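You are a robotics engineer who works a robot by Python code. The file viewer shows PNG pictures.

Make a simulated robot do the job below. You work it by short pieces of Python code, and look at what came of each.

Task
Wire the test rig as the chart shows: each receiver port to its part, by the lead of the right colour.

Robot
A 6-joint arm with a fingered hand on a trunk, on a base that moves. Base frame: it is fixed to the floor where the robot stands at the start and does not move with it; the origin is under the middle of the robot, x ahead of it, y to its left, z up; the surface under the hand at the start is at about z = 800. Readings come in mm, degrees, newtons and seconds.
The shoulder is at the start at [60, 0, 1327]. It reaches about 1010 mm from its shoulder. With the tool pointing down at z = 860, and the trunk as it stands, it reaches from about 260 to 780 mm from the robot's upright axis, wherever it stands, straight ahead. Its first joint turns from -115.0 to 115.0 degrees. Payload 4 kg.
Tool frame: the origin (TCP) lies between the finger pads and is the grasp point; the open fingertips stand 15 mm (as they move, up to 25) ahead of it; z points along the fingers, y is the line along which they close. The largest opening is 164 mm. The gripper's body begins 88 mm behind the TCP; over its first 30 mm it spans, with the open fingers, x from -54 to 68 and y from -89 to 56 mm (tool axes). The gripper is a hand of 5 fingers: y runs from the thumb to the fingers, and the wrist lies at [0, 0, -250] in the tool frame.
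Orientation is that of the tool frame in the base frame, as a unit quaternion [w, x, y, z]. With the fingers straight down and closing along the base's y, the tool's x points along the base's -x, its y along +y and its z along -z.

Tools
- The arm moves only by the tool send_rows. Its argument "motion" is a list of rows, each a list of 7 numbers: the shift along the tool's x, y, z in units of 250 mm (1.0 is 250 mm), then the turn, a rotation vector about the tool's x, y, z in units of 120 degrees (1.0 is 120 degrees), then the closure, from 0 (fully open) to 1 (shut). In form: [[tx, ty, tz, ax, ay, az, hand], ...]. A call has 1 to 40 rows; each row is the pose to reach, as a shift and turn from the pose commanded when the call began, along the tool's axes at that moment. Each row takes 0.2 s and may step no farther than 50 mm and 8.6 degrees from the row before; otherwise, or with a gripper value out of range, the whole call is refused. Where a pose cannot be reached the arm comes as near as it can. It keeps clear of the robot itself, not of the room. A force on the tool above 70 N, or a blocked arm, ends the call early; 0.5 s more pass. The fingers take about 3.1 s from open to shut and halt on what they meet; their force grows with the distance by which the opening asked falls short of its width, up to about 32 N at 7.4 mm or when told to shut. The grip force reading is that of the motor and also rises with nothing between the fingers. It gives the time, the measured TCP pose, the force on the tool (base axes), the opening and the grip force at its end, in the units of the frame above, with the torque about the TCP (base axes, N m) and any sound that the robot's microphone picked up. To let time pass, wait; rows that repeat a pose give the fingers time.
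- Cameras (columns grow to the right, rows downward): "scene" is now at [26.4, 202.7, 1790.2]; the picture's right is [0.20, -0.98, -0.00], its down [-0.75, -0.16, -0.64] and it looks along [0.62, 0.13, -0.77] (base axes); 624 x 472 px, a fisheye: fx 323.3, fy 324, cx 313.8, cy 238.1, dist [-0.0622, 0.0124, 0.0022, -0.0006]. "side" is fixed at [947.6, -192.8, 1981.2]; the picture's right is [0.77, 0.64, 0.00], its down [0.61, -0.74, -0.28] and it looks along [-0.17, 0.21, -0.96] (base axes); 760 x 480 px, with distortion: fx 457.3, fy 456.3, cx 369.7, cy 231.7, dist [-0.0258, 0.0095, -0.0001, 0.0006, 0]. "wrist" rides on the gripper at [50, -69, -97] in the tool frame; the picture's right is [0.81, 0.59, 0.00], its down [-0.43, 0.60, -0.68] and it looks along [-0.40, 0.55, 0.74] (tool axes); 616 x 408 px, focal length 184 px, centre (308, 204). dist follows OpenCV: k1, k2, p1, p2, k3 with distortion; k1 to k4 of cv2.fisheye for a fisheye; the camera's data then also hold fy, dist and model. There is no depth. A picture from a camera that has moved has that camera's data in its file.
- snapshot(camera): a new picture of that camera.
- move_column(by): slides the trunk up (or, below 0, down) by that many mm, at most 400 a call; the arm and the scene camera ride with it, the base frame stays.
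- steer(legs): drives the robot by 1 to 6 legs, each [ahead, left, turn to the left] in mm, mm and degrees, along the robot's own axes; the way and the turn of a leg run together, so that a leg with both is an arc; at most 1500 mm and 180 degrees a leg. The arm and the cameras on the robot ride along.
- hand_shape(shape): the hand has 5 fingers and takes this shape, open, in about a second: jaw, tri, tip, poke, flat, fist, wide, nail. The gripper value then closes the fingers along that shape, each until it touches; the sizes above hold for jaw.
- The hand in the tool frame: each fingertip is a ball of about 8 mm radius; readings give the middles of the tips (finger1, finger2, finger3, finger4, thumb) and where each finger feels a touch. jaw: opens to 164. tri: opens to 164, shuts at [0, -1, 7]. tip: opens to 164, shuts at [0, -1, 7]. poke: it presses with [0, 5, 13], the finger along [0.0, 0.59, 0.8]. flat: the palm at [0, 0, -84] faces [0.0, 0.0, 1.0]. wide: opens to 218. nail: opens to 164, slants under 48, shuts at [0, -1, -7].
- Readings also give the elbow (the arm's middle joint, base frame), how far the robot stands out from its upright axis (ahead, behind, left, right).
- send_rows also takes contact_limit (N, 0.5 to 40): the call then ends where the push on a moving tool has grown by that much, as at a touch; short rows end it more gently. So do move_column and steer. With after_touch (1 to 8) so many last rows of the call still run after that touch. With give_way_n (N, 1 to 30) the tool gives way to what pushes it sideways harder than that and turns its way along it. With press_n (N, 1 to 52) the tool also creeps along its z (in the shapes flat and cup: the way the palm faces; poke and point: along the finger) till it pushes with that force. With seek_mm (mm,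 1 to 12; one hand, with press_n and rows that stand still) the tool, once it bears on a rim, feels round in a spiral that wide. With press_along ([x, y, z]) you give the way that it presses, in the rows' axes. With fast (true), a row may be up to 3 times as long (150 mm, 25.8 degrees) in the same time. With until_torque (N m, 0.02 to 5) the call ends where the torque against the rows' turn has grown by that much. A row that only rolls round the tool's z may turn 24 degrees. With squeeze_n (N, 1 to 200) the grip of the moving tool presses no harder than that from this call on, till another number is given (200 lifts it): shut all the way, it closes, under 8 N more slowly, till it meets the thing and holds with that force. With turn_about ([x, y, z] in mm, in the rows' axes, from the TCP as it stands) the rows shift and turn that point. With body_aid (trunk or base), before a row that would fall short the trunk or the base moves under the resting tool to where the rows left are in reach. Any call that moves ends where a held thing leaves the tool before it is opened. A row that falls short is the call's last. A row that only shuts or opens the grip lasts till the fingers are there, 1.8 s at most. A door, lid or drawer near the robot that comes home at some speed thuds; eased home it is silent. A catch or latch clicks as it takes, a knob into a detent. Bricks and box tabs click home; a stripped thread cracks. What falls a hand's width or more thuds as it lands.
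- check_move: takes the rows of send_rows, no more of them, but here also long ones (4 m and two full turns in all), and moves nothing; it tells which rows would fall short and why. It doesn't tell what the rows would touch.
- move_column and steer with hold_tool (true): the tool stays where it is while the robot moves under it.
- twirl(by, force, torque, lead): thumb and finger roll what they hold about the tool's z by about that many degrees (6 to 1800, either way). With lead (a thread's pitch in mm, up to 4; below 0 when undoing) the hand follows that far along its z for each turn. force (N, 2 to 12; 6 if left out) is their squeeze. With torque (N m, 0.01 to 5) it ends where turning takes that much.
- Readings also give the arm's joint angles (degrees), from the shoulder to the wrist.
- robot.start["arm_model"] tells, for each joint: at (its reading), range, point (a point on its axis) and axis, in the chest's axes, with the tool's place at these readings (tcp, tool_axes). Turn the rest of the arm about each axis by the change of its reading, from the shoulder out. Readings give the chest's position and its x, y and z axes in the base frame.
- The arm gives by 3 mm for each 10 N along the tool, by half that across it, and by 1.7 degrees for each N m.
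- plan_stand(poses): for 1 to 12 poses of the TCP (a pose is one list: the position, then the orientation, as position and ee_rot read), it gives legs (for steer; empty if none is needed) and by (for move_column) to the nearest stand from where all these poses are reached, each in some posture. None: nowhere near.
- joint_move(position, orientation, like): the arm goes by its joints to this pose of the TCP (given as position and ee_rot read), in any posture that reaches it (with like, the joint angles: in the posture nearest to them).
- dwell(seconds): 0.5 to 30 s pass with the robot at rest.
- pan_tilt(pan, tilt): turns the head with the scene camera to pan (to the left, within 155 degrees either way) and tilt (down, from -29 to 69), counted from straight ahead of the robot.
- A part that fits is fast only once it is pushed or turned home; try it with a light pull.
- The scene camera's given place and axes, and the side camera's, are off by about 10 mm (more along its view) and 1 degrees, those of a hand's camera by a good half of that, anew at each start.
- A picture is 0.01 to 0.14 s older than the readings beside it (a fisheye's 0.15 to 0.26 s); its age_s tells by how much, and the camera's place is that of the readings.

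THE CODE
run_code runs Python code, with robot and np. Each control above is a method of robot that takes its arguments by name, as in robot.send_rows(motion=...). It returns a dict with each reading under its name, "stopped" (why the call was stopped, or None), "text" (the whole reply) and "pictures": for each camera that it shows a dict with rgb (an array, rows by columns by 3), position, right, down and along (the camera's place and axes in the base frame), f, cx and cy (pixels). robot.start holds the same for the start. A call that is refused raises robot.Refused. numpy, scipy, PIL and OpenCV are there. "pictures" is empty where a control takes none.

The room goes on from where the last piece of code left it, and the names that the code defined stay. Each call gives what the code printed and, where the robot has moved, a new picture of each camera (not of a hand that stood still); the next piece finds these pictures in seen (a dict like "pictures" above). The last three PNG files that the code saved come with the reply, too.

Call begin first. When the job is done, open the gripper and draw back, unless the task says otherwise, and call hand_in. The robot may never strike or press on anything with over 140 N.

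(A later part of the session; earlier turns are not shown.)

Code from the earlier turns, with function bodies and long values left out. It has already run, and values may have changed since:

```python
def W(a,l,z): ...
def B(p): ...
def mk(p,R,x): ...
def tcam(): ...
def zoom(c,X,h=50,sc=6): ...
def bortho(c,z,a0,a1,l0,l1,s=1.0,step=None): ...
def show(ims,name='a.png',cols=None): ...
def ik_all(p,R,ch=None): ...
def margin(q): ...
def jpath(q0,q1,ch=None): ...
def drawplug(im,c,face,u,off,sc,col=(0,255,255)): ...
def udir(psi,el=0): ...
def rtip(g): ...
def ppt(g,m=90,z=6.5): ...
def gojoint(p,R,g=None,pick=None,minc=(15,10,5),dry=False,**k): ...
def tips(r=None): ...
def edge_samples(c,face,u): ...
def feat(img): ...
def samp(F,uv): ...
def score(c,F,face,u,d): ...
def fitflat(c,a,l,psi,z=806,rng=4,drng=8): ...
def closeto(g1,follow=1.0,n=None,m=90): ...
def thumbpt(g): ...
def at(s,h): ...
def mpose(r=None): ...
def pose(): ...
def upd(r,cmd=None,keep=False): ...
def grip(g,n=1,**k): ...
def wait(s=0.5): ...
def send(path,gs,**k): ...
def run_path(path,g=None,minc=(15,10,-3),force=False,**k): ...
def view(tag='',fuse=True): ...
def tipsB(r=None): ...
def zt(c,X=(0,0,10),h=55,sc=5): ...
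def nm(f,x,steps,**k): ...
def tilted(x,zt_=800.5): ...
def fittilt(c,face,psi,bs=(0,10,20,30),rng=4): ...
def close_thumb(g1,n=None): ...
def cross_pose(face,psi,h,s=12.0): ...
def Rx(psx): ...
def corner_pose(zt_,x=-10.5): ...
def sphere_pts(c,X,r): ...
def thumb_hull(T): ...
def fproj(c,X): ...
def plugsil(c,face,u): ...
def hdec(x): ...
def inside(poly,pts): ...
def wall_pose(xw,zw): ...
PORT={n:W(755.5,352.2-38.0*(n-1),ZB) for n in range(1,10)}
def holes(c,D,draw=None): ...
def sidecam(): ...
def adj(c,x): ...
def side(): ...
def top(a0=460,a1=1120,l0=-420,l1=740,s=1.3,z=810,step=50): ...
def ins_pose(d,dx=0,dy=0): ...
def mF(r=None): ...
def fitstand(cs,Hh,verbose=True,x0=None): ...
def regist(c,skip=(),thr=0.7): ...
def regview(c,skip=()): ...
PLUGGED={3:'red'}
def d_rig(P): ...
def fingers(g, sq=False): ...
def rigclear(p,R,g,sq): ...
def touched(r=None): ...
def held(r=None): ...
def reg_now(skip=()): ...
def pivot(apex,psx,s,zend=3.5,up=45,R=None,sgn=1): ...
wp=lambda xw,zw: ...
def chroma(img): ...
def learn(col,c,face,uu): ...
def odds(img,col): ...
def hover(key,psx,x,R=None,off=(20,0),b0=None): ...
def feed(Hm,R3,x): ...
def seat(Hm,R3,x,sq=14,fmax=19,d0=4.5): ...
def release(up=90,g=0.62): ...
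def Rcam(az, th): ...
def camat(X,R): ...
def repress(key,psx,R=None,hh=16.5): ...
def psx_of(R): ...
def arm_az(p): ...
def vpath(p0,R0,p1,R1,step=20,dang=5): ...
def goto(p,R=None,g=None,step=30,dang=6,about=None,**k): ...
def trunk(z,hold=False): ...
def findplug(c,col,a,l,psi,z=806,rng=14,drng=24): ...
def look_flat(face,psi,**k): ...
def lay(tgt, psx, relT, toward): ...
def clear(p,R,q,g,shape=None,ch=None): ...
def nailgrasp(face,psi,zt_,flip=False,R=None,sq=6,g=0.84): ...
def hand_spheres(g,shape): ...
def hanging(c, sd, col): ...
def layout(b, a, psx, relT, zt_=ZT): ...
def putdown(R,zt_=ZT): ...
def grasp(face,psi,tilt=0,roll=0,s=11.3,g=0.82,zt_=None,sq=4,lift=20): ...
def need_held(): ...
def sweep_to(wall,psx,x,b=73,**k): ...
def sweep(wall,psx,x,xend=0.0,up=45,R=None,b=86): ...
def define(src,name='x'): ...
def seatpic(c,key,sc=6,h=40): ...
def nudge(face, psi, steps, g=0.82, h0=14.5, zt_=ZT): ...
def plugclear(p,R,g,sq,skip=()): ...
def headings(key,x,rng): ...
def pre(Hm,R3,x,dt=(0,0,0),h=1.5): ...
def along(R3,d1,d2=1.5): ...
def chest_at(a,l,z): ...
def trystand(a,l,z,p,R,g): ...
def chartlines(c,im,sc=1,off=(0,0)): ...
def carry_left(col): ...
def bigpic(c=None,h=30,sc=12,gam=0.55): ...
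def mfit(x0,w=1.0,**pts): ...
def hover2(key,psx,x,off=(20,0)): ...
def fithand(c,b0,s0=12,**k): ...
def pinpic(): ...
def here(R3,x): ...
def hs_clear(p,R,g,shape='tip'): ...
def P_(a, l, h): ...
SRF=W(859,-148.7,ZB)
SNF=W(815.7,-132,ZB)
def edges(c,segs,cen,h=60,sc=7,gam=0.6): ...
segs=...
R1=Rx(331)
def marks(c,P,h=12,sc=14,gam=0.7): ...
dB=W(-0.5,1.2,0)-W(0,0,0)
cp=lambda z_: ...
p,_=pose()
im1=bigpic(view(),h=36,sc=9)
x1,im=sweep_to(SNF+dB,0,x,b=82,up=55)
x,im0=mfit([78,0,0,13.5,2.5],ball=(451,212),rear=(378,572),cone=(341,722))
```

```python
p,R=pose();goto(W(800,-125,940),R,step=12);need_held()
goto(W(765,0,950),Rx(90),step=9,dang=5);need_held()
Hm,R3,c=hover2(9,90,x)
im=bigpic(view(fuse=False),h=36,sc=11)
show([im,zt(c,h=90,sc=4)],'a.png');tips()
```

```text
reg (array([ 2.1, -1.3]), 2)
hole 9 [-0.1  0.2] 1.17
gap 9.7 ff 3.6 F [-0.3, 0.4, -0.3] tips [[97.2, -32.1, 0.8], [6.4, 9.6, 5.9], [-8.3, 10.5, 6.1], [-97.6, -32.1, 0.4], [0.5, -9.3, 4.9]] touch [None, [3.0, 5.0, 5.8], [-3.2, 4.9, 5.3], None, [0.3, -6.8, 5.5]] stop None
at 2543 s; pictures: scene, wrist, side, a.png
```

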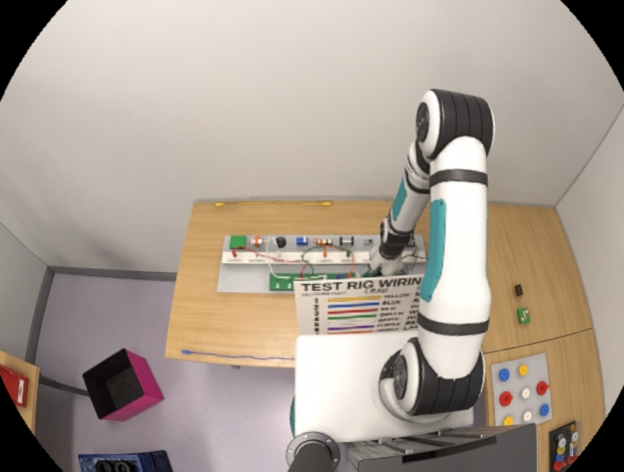

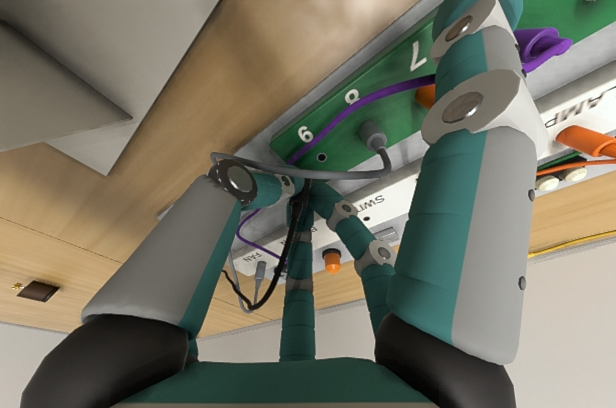

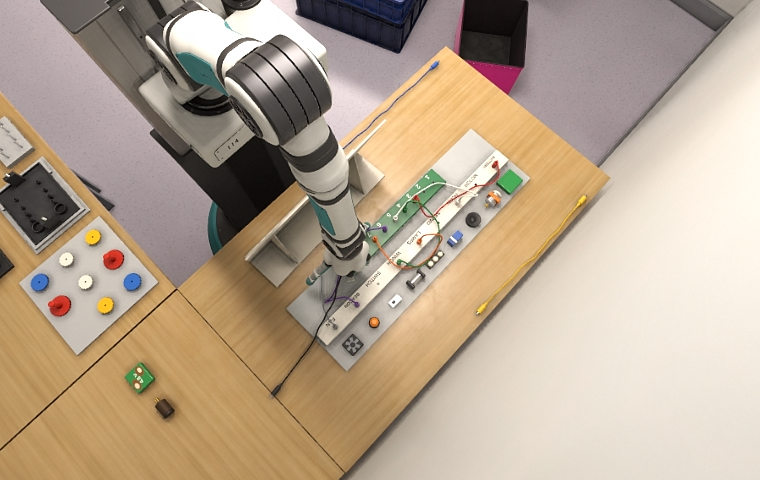

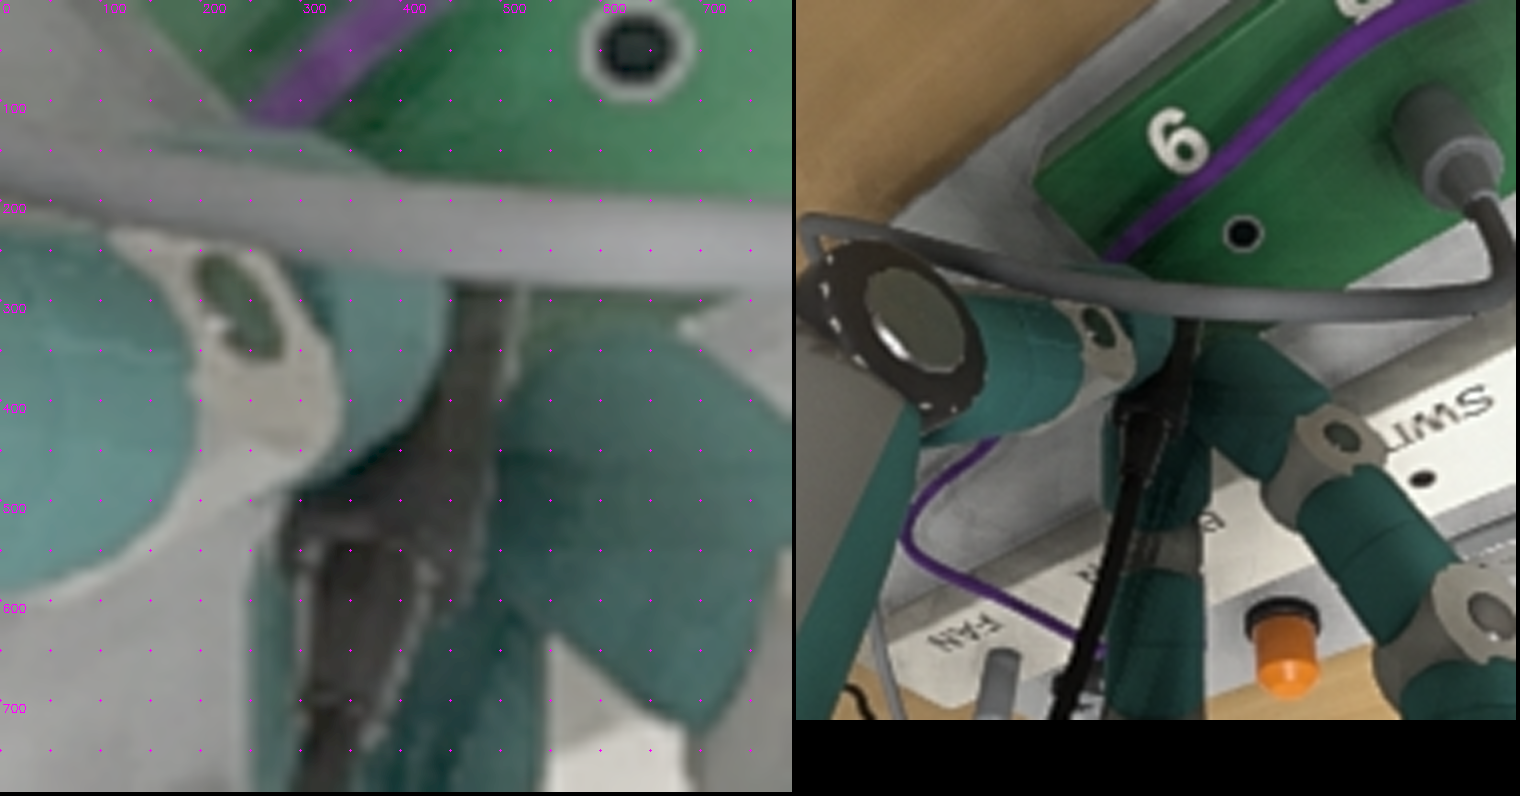

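```python
ims=pre(Hm,R3,x);show(ims+[zt(view(fuse=False),h=70,sc=4)],'a.png');tips()
```

```text
gap 9.7 ff 4.1 F [-1.1, -0.3, 0.1] tips [[97.2, -32.1, 0.8], [6.4, 9.6, 5.9], [-8.3, 10.5, 6.1], [-97.6, -32.1, 0.4], [0.5, -9.3, 4.9]] touch [None, [2.7, 4.6, 6.2], [-3.3, 5.5, 5.5], None, [-0.1, -6.4, 6.3]] stop None
at 2546 s; pictures: scene, wrist, side, a.png
```

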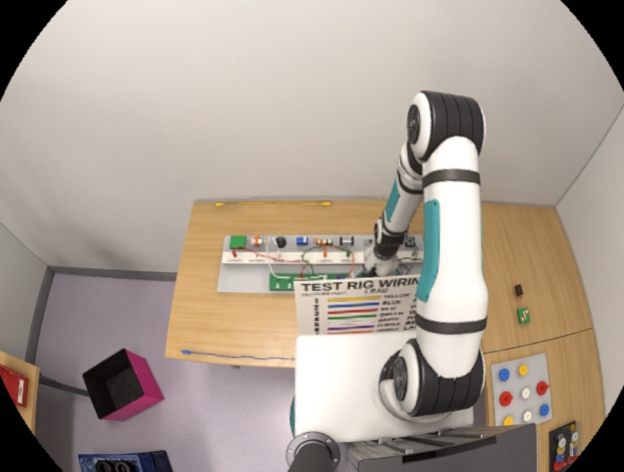

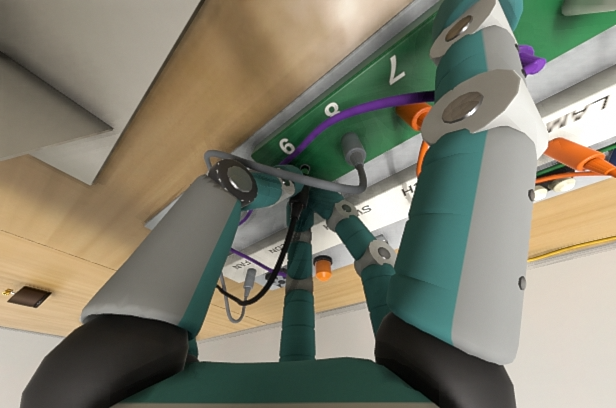

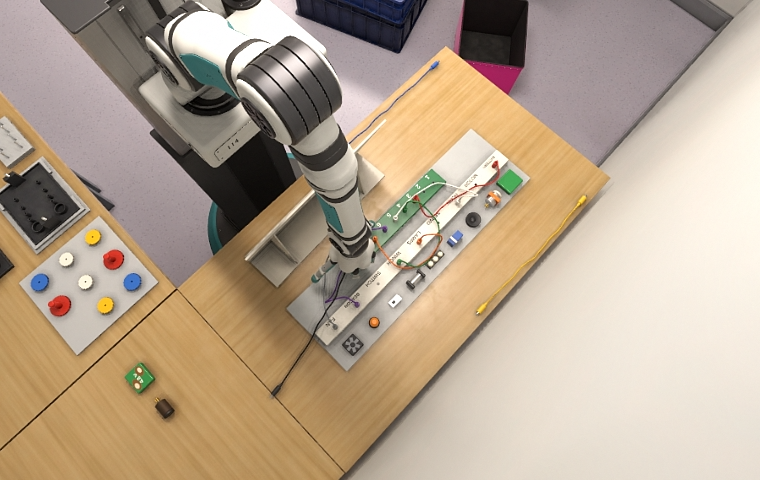

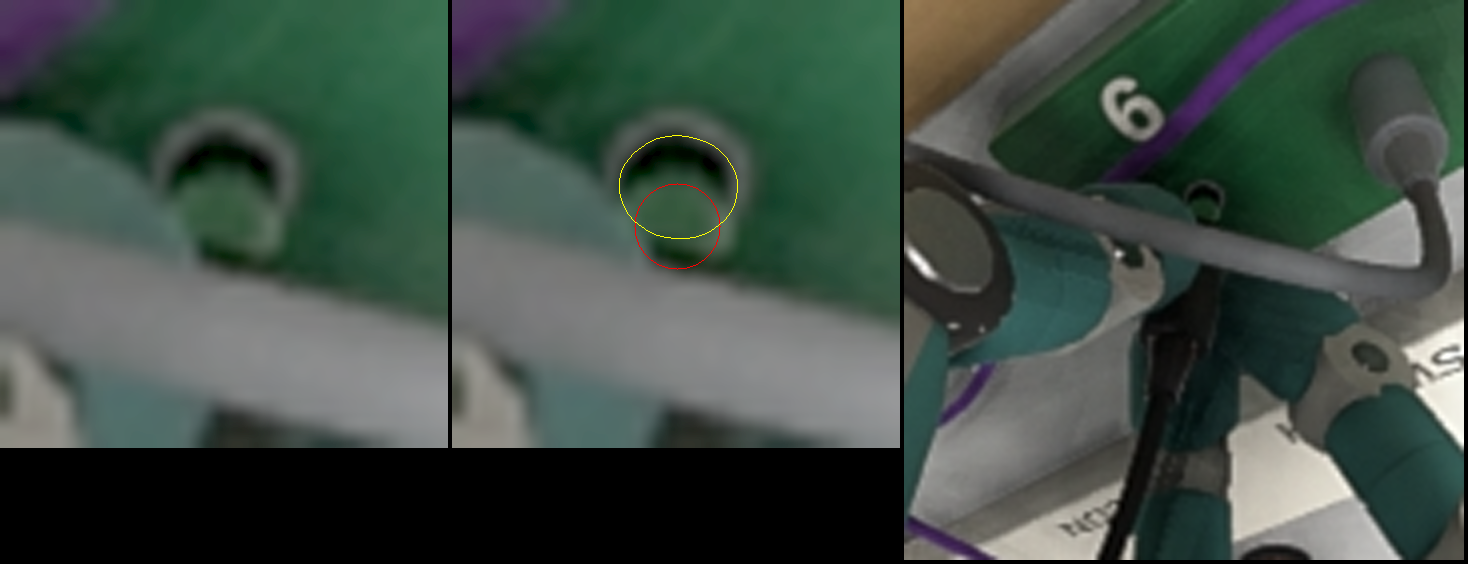

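```python
im=along(R3,(0,0.1,4),1.5);show([im],'a.png');tips()
```

```text
fed [ 0.7 -0.4  0.5] None
gap 9.7 ff 3.7 F [-0.1, 0.5, 1.0] tips [[97.2, -32.1, 0.8], [6.4, 9.6, 5.9], [-8.3, 10.5, 6.1], [-97.6, -32.1, 0.4], [0.5, -9.3, 4.9]] touch [None, [1.4, 5.8, 7.0], [-3.2, 5.1, 5.3], None, [0.2, -6.6, 6.3]] stop None
at 2548 s; pictures: scene, wrist, side, a.png
```

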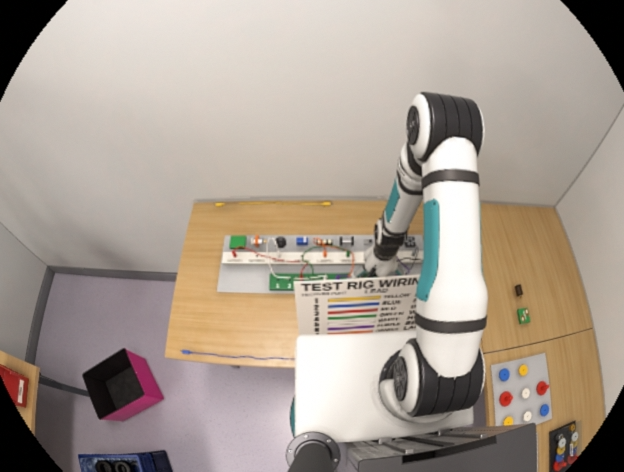

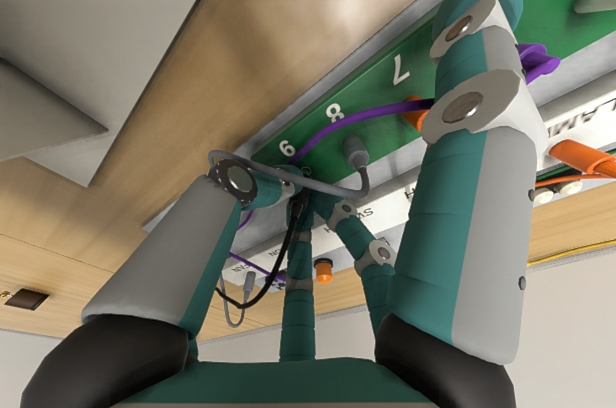

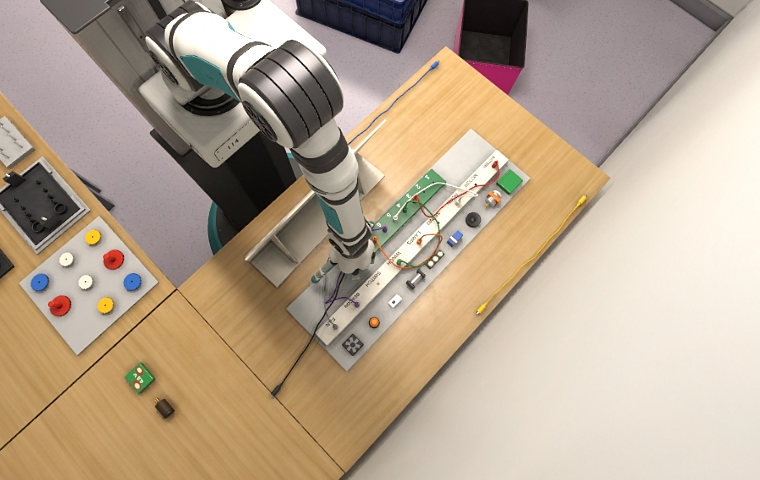

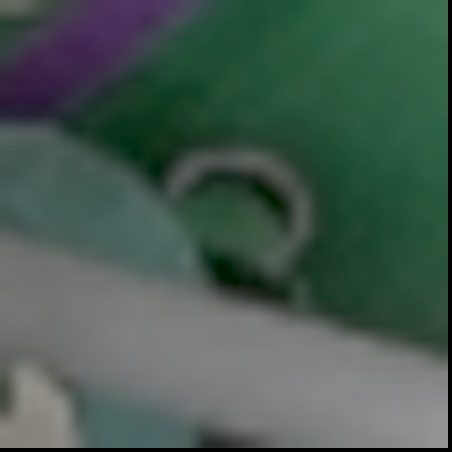

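```python
Hm=here(R3,x)+R3@np.array([0.5,0.0,0]);print(B(Hm-PORT[9]))
dep,Fp=seat(Hm,R3,x)
show([bigpic(view(fuse=False),h=36,sc=9)],'a.png');tips()
```

```text
[-0.   0.7  0. ]
upright [ 0.4 -0.3 -0.7] None
  d 6.0 depth 5.7 F [ 0.4 -0.7  1.8] gap 9.7  
  d 7.5 depth 5.7 F [-0.  -1.8  2.4] gap 9.7  
  d 9.0 depth 6.6 F [ 0.4 -0.8  4. ] gap 9.7  
  d 10.5 depth 7.7 F [-0.2 -0.6  5.5] gap 9.7  
  d 12.0 depth 8.1 F [ 0.6 -1.3  6.8] gap 9.7  
  d 13.5 depth 9.8 F [ 0.6 -1.   8.9] gap 9.7  
  d 14.7 depth 11.2 F [ 0.9 -1.9  7. ] gap 9.7  
  d 16.2 depth 13.0 F [ 0.6 -2.3  6.9] gap 9.7  
  d 17.7 depth 13.5 F [-0.8 -3.  10.8] gap 9.7  
  d 18.9 depth 13.9 F [-0.4 -3.1 13. ] gap 9.8  
  d 20.1 depth 14.6 F [-0.8 -0.9 15.5] gap 10.1  
  d 21.3 depth 14.8 F [-1.9 -2.5 16.7] gap 10.1  
  d 22.5 depth 14.5 F [-0.8 -3.  21.4] gap 10.3  
unloaded depth 12.4 F [ 0.  -2.2 -1.5]; pull -3.9 N; end [ 0.3 -2.5  0.1]
gap 9.5 ff 14.0 F [0.8, -2.4, -0.5] tips [[90.1, -28.6, 5.2], [5.9, 8.6, 5.2], [-6.6, 9.1, 5.3], [-90.2, -29.4, 4.9], [-0.1, -7.9, 4.7]] touch [None, [3.6, 4.9, 5.3], [-3.2, 4.7, 4.7], None, [0.0, -6.5, 4.9]] stop None
at 2572 s; pictures: scene, wrist, side, a.png
```

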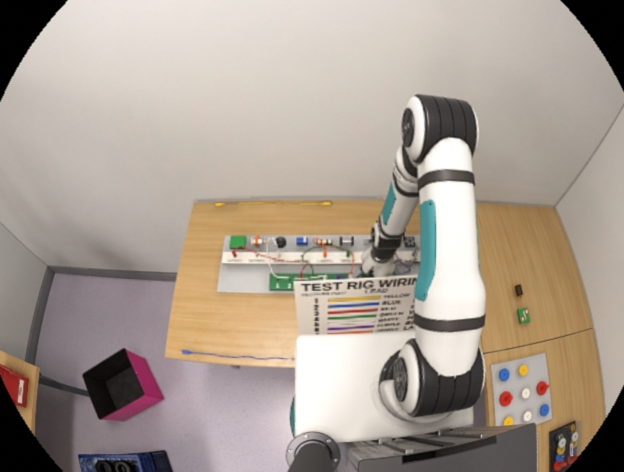

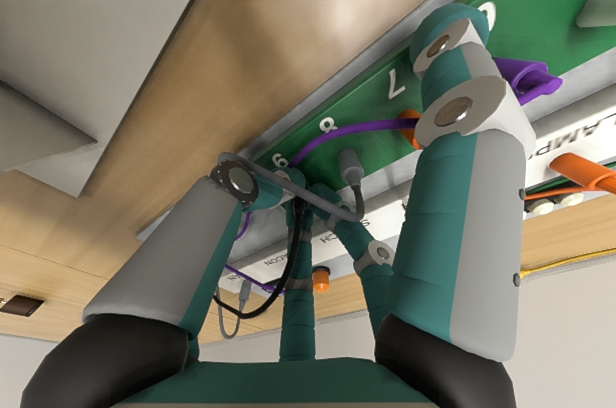

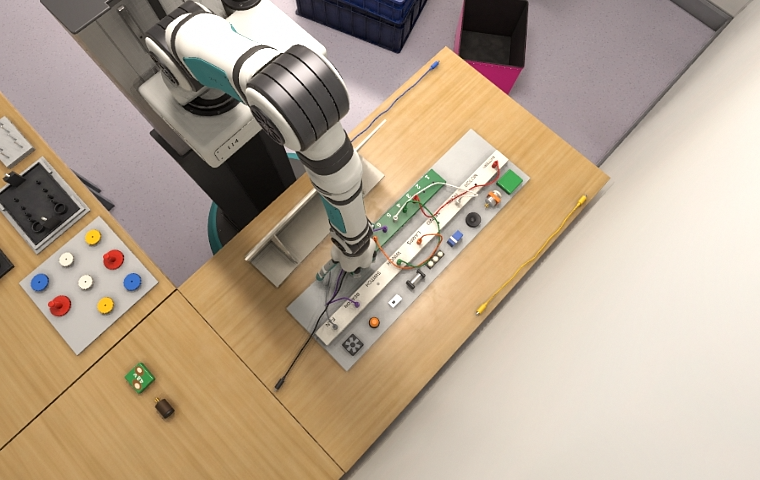

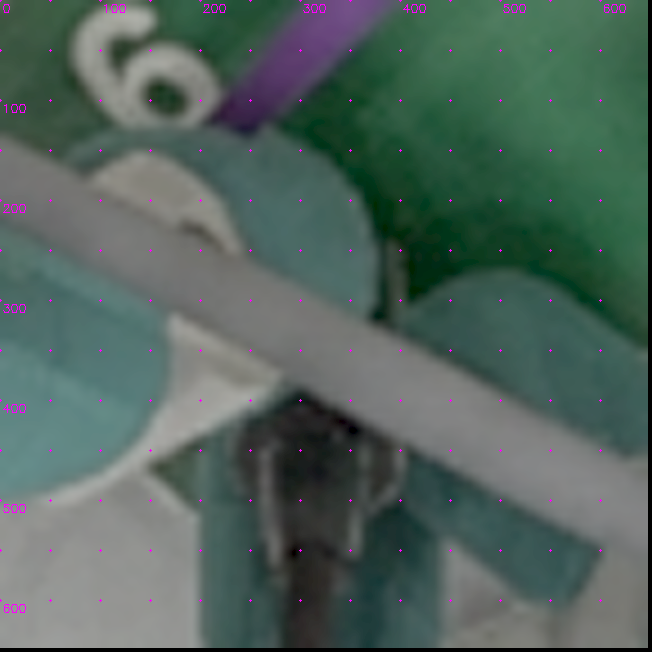

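```python
PLUGGED[9]='black'
c=release(up=120,g=0.68)
show(seatpic(c,9)+[top(600,1000,-400,200,s=1.6)],'a.png')
```

```text
at 2579 s; pictures: scene, wrist, side, a.png
```

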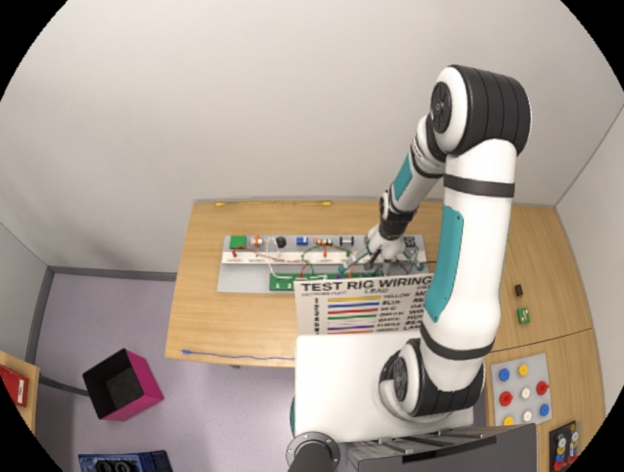

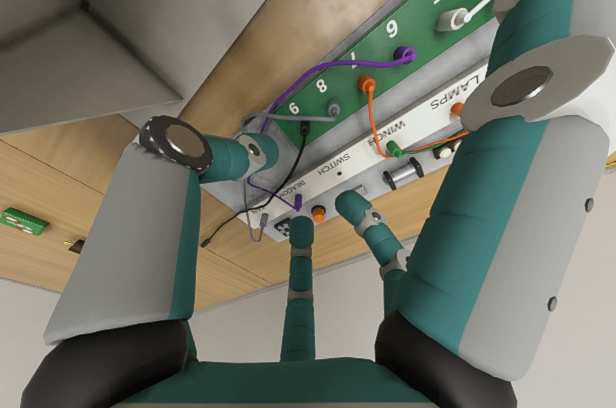

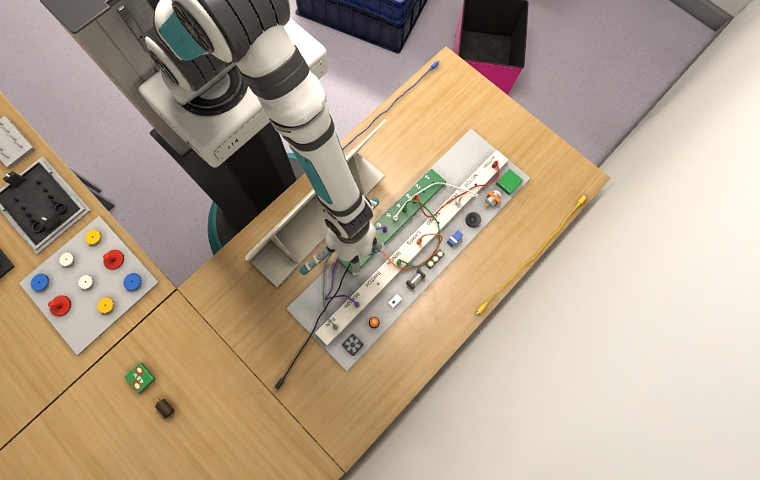

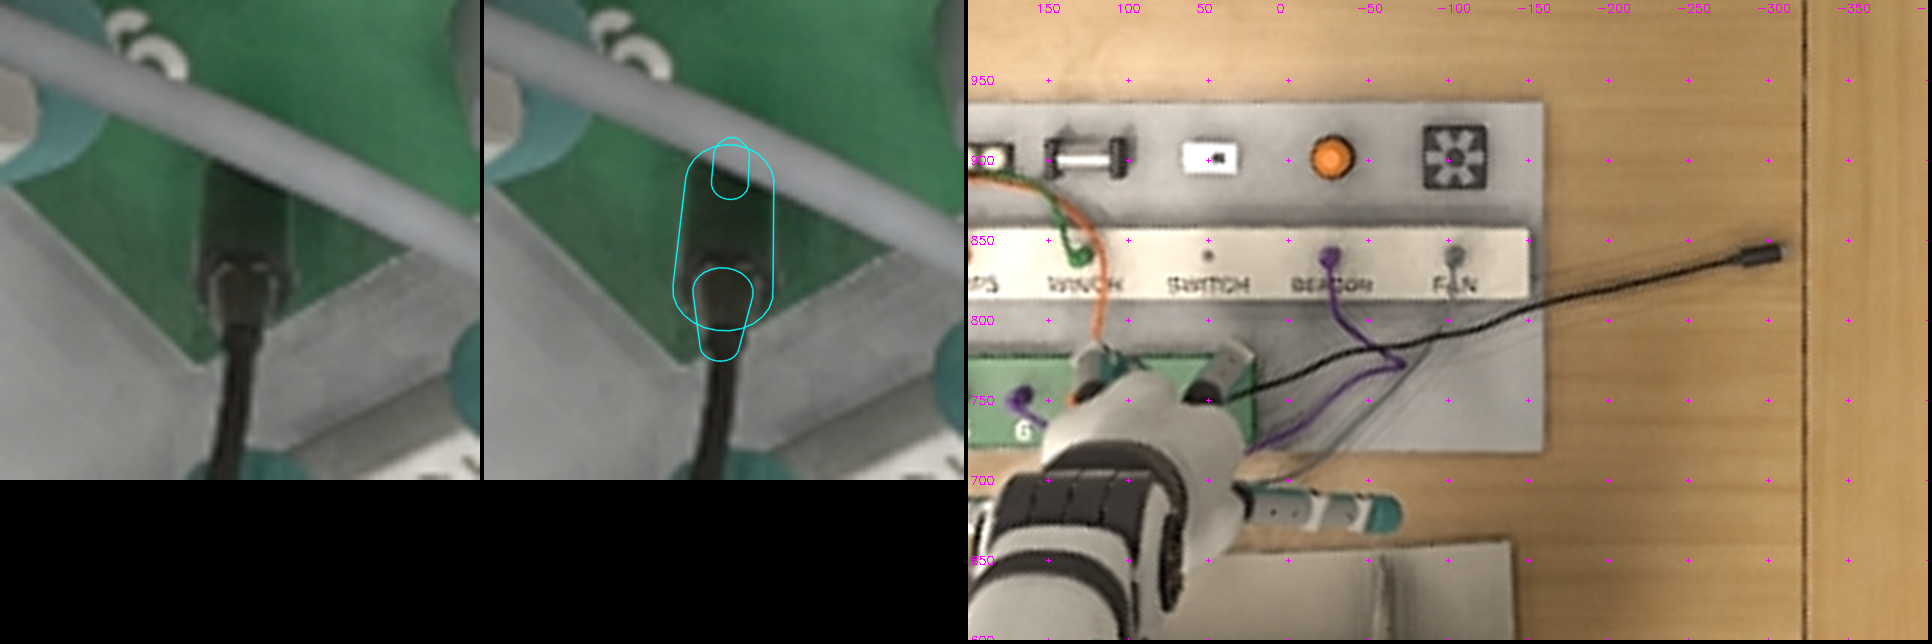

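```python
goto(W(800,-100,990),Rx(0),step=15,dang=7,g=0.72);goto(W(840,-280,920),Rx(280),step=15,dang=7)
face,psi,im=look_flat(W(843,-308,806),280,rng=6,drng=8)
show([im],'a.png')
```

```text
plug [ 844.4 -306.3  806. ] 280.7 0.124
at 2589 s; pictures: scene, wrist, side, a.png
```

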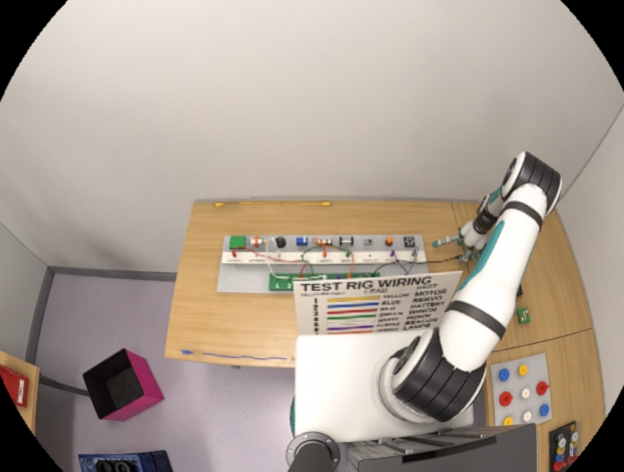

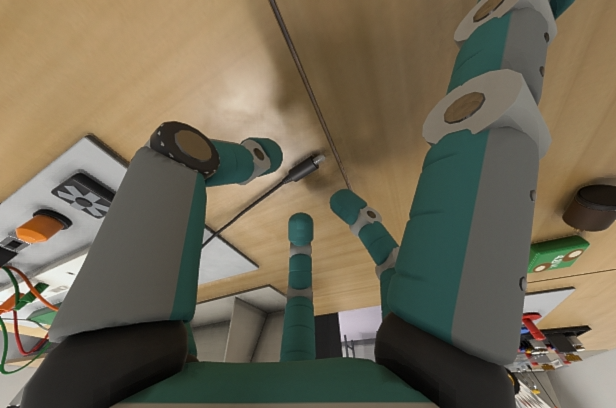

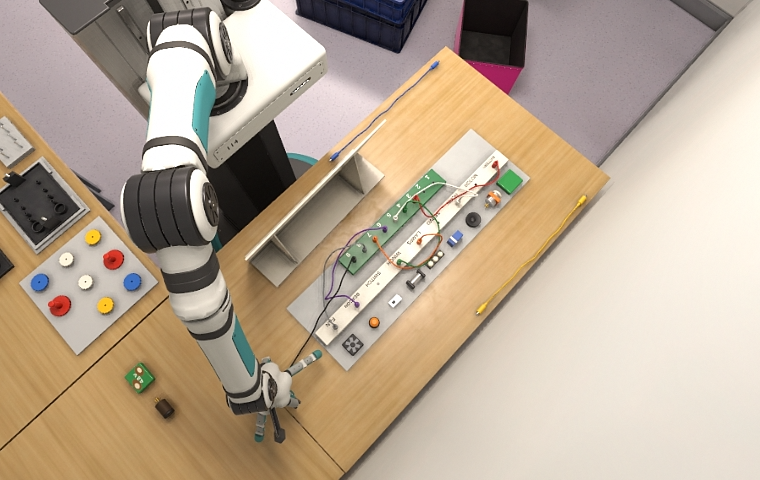

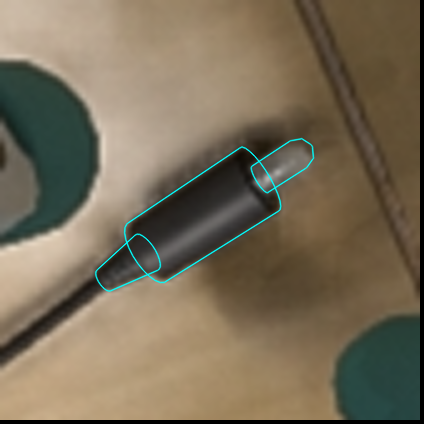

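```python
x,ims=grasp(face,psi,s=12.0,lift=16)
show(ims,'a.png')
```

```text
rig clear [ 0.5 17. ] [0.5 4. ]
STOPPED stopped in row 7: the force on the tool changed by as much as was aske
tips down at [8.7 8.4 9.2]
gap 11.6 ff 4.1 F [0.0, -0.9, -0.4] tips [[101.0, -32.7, -1.2], [8.6, 11.7, 5.6], [-7.8, 10.6, 6.3], [-97.1, -31.0, 0.2], [0.3, -12.9, 6.6]] touch [None, [6.7, 4.8, 8.2], [-7.2, 5.1, 8.1], None, [0.3, -6.9, 7.9]] stop None
at 2598 s; pictures: scene, wrist, side, a.png
```

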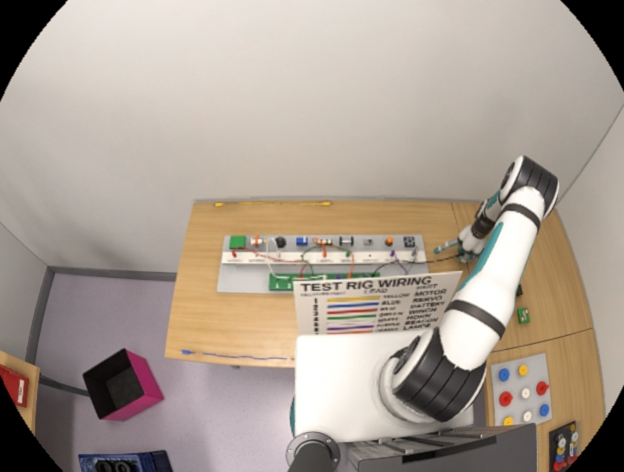

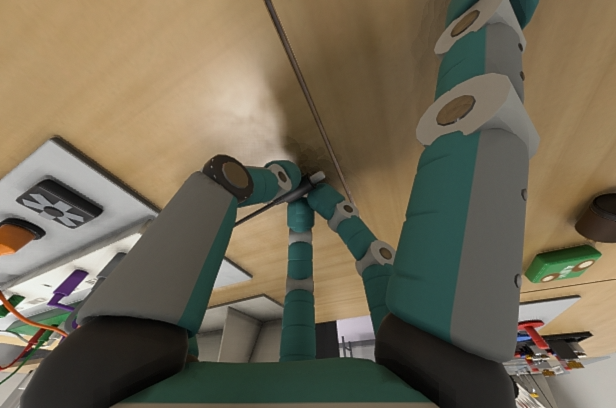

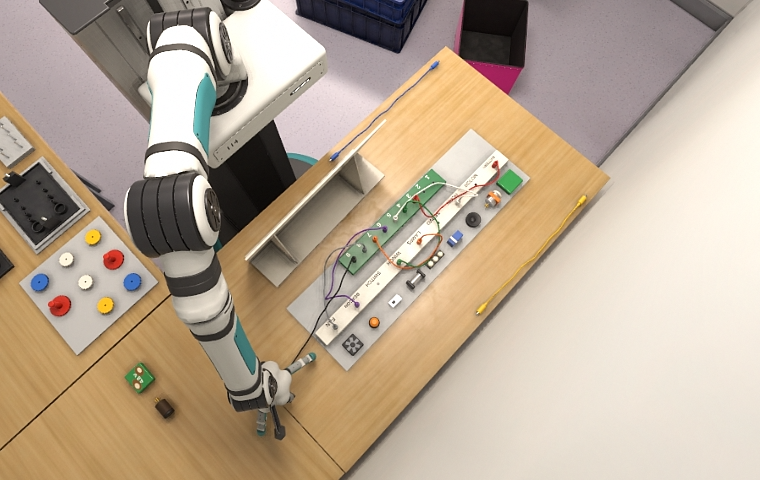

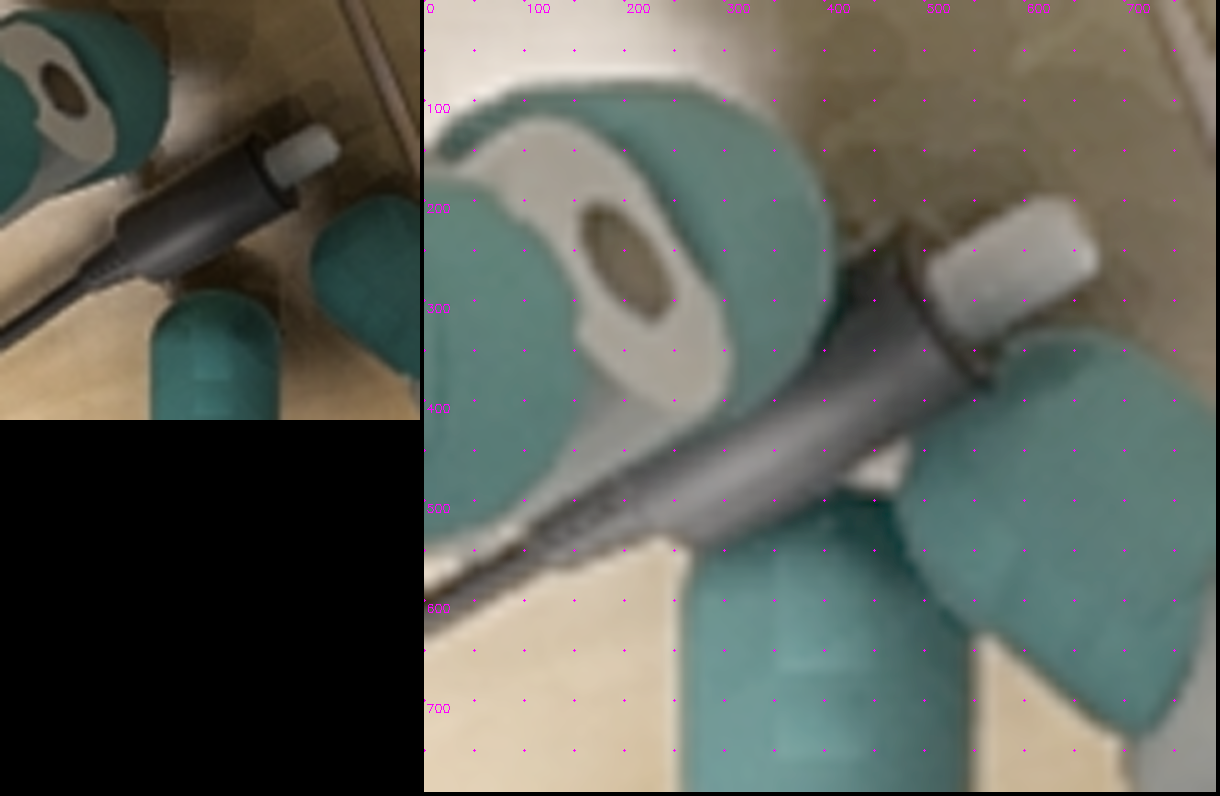

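```python
x,im0=mfit([0,0,0,12,0],ball=(630,245),face=(522,303),rear=(222,482))
p,R=pose();goto(W(838,-270,870),R,step=8);goto(W(830,-210,920),Rx(305),step=9,dang=4);need_held()
goto(*cp(90),step=9,dang=4);need_held();goto(*cp(26),step=7);wait();need_held()
c=view();im1=edges(c,segs,SRF,h=70,sc=5)
show([im1,top(560,1120,-400,200,s=1.25,z=804)]+marks(c,[W(938,-160,805.5)]),'a.png');tips()
```

```text
mfit [ 2.6  1.8  3.8 10.6  0.4] 2.0 tip [20.4 -0.2 11.3] centre [-0.2 -0.9 10.3]
gap 10.9 ff 4.3 F [0.2, 0.4, -0.2] tips [[101.0, -32.7, -1.2], [7.7, 11.7, 5.9], [-8.2, 11.3, 5.9], [-97.1, -31.0, 0.2], [-0.1, -12.5, 6.7]] touch [None, [6.7, 4.9, 7.0], [-6.7, 4.7, 8.0], None, [-0.4, -8.0, 8.3]] stop None
at 2607 s; pictures: scene, wrist, side, a.png
```

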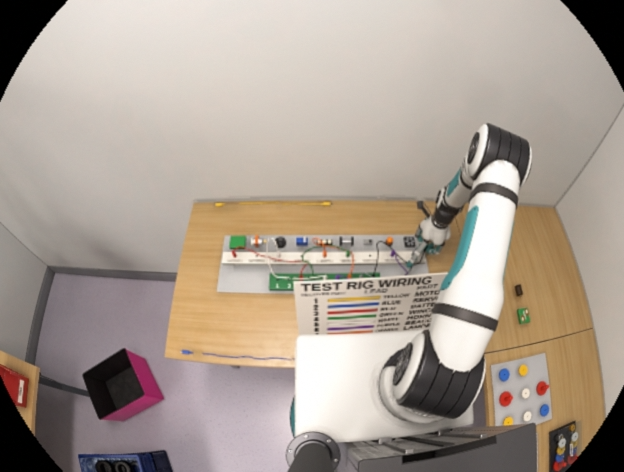

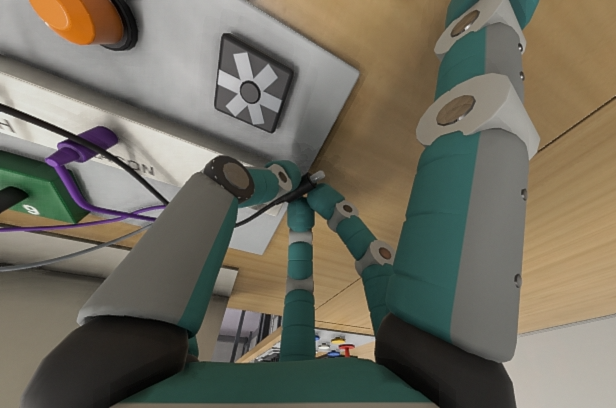

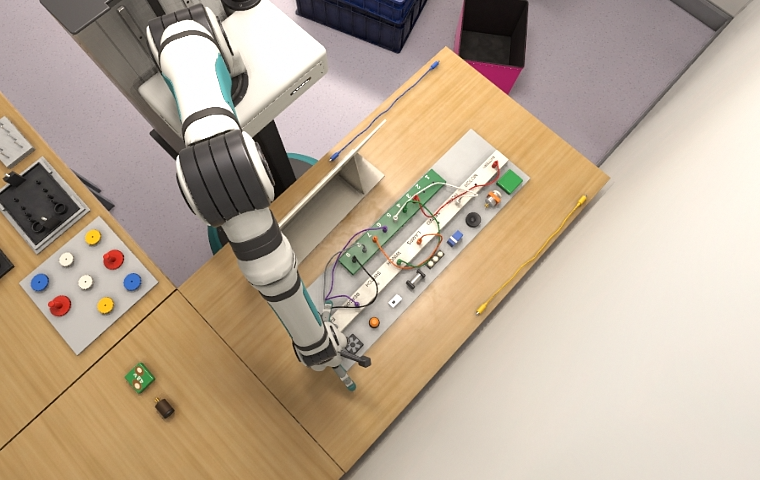

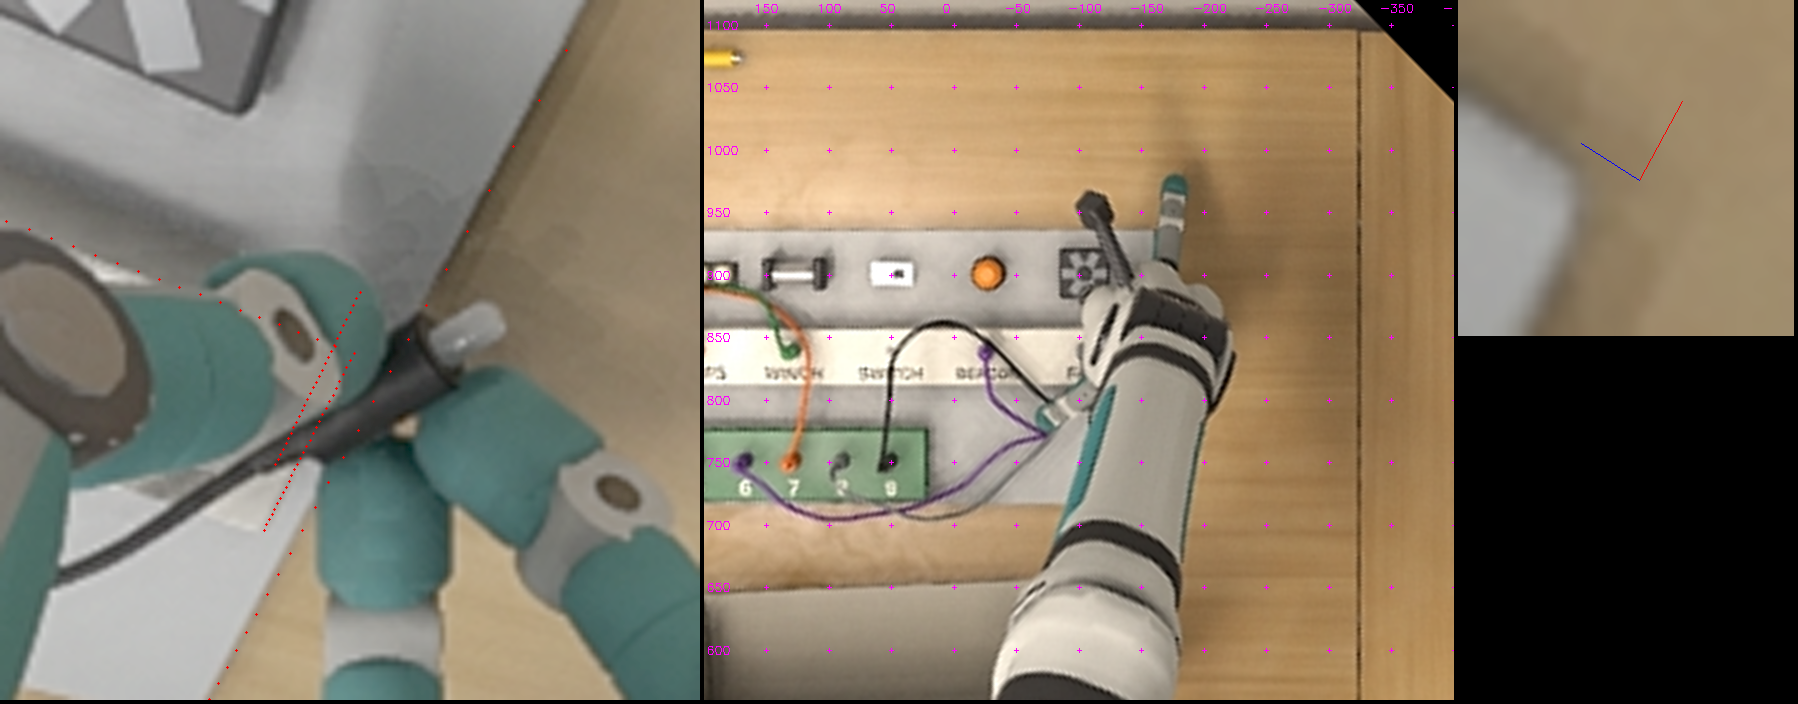

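```python
goto(*cp(19),step=3);ims=[]
for z_ in (13,10):
    goto(*cp(z_),step=1.2,contact_limit=12,minc=(10,5,-10));wait();tips()
    ims.append(bigpic(view(fuse=False),h=36,sc=9))
show(ims,'a.png')
```

```text
gap 11.2 ff 4.3 F [2.0, 0.6, 5.0] tips [[101.0, -32.7, -1.2], [7.8, 10.3, 6.0], [-6.8, 9.9, 6.0], [-97.1, -31.0, 0.2], [-0.1, -12.5, 6.7]] touch [None, [6.3, 6.5, 7.0], [-5.8, 4.8, 7.1], None, [0.3, -7.6, 7.8]] stop None
gap 11.3 ff 4.0 F [1.6, 0.0, 3.7] tips [[101.0, -32.7, -1.2], [7.8, 10.3, 6.0], [-6.8, 9.9, 6.0], [-97.1, -31.0, 0.2], [-0.1, -12.5, 6.7]] touch [None, [5.0, 5.6, 8.1], [-4.6, 5.7, 6.6], None, [-1.2, -7.8, 7.8]] stop None
at 2611 s; pictures: scene, wrist, side, a.png
```

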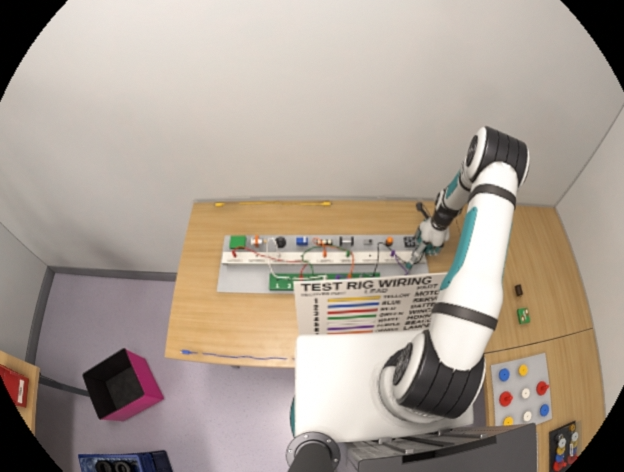

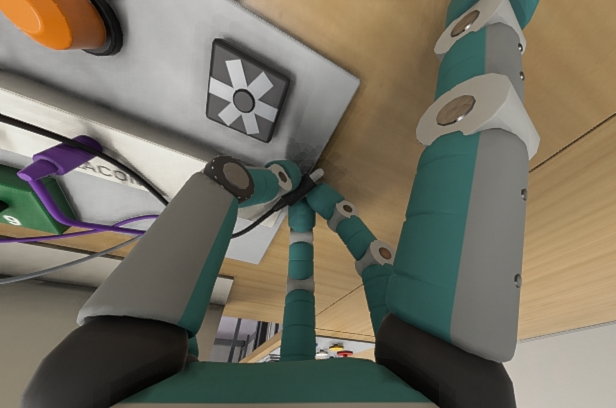

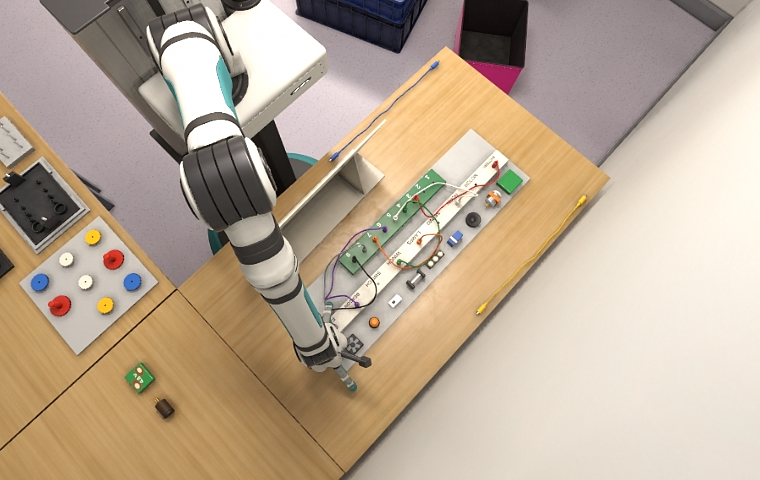

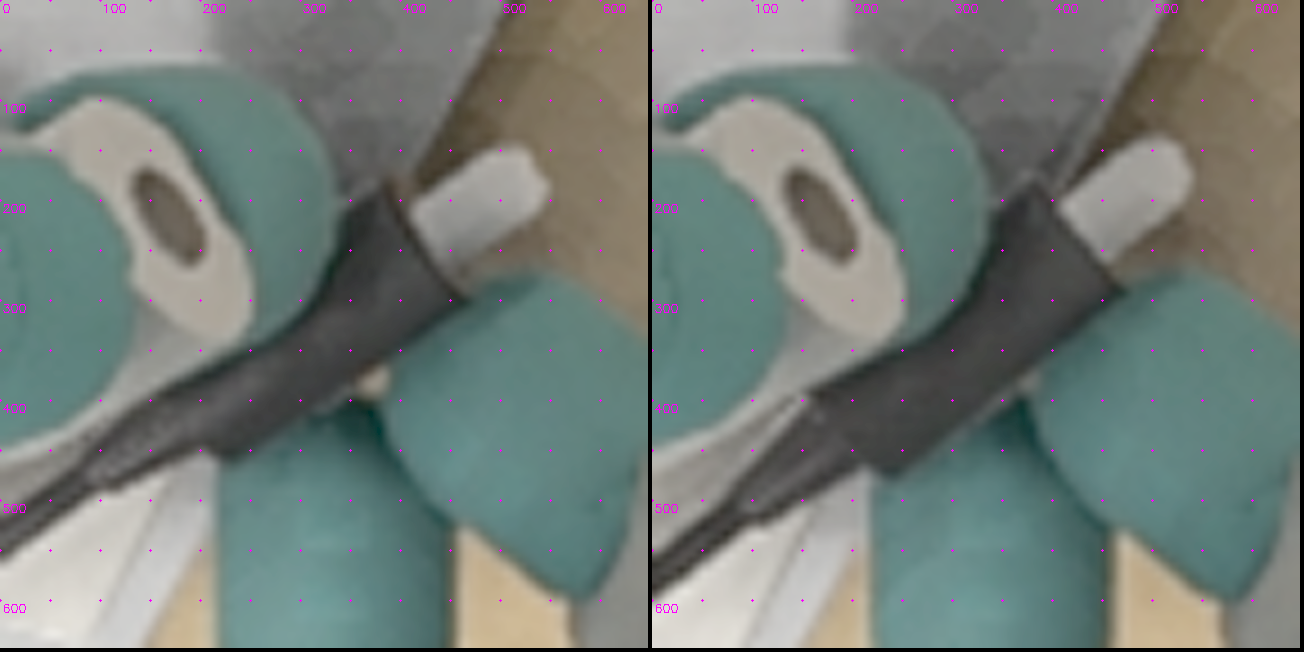

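```python
x,im0=mfit([22,0,1,12,0],ball=(507,172),rear=(192,420),cone=(92,500))
goto(*cp(7.3),step=1.0,contact_limit=12,minc=(10,5,-10));wait();tips()
im1=bigpic(view(fuse=False),h=36,sc=9);show([im0,im1],'a.png')
```

```text
mfit [30.2  7.8  2.9 13.3  0.4] 1.1 tip [18.5  2.3 20.6] centre [-1.4 -0.9  9. ]
gap 10.9 ff 4.2 F [0.9, 0.3, 0.2] tips [[101.0, -32.7, -1.2], [6.4, 9.3, 4.7], [-6.5, 9.8, 4.8], [-97.1, -31.0, 0.2], [0.0, -11.0, 6.4]] touch [None, [4.1, 6.6, 6.3], [-4.1, 6.3, 5.0], None, [-0.6, -7.0, 6.4]] stop None
at 2613 s; pictures: scene, wrist, side, a.png
```

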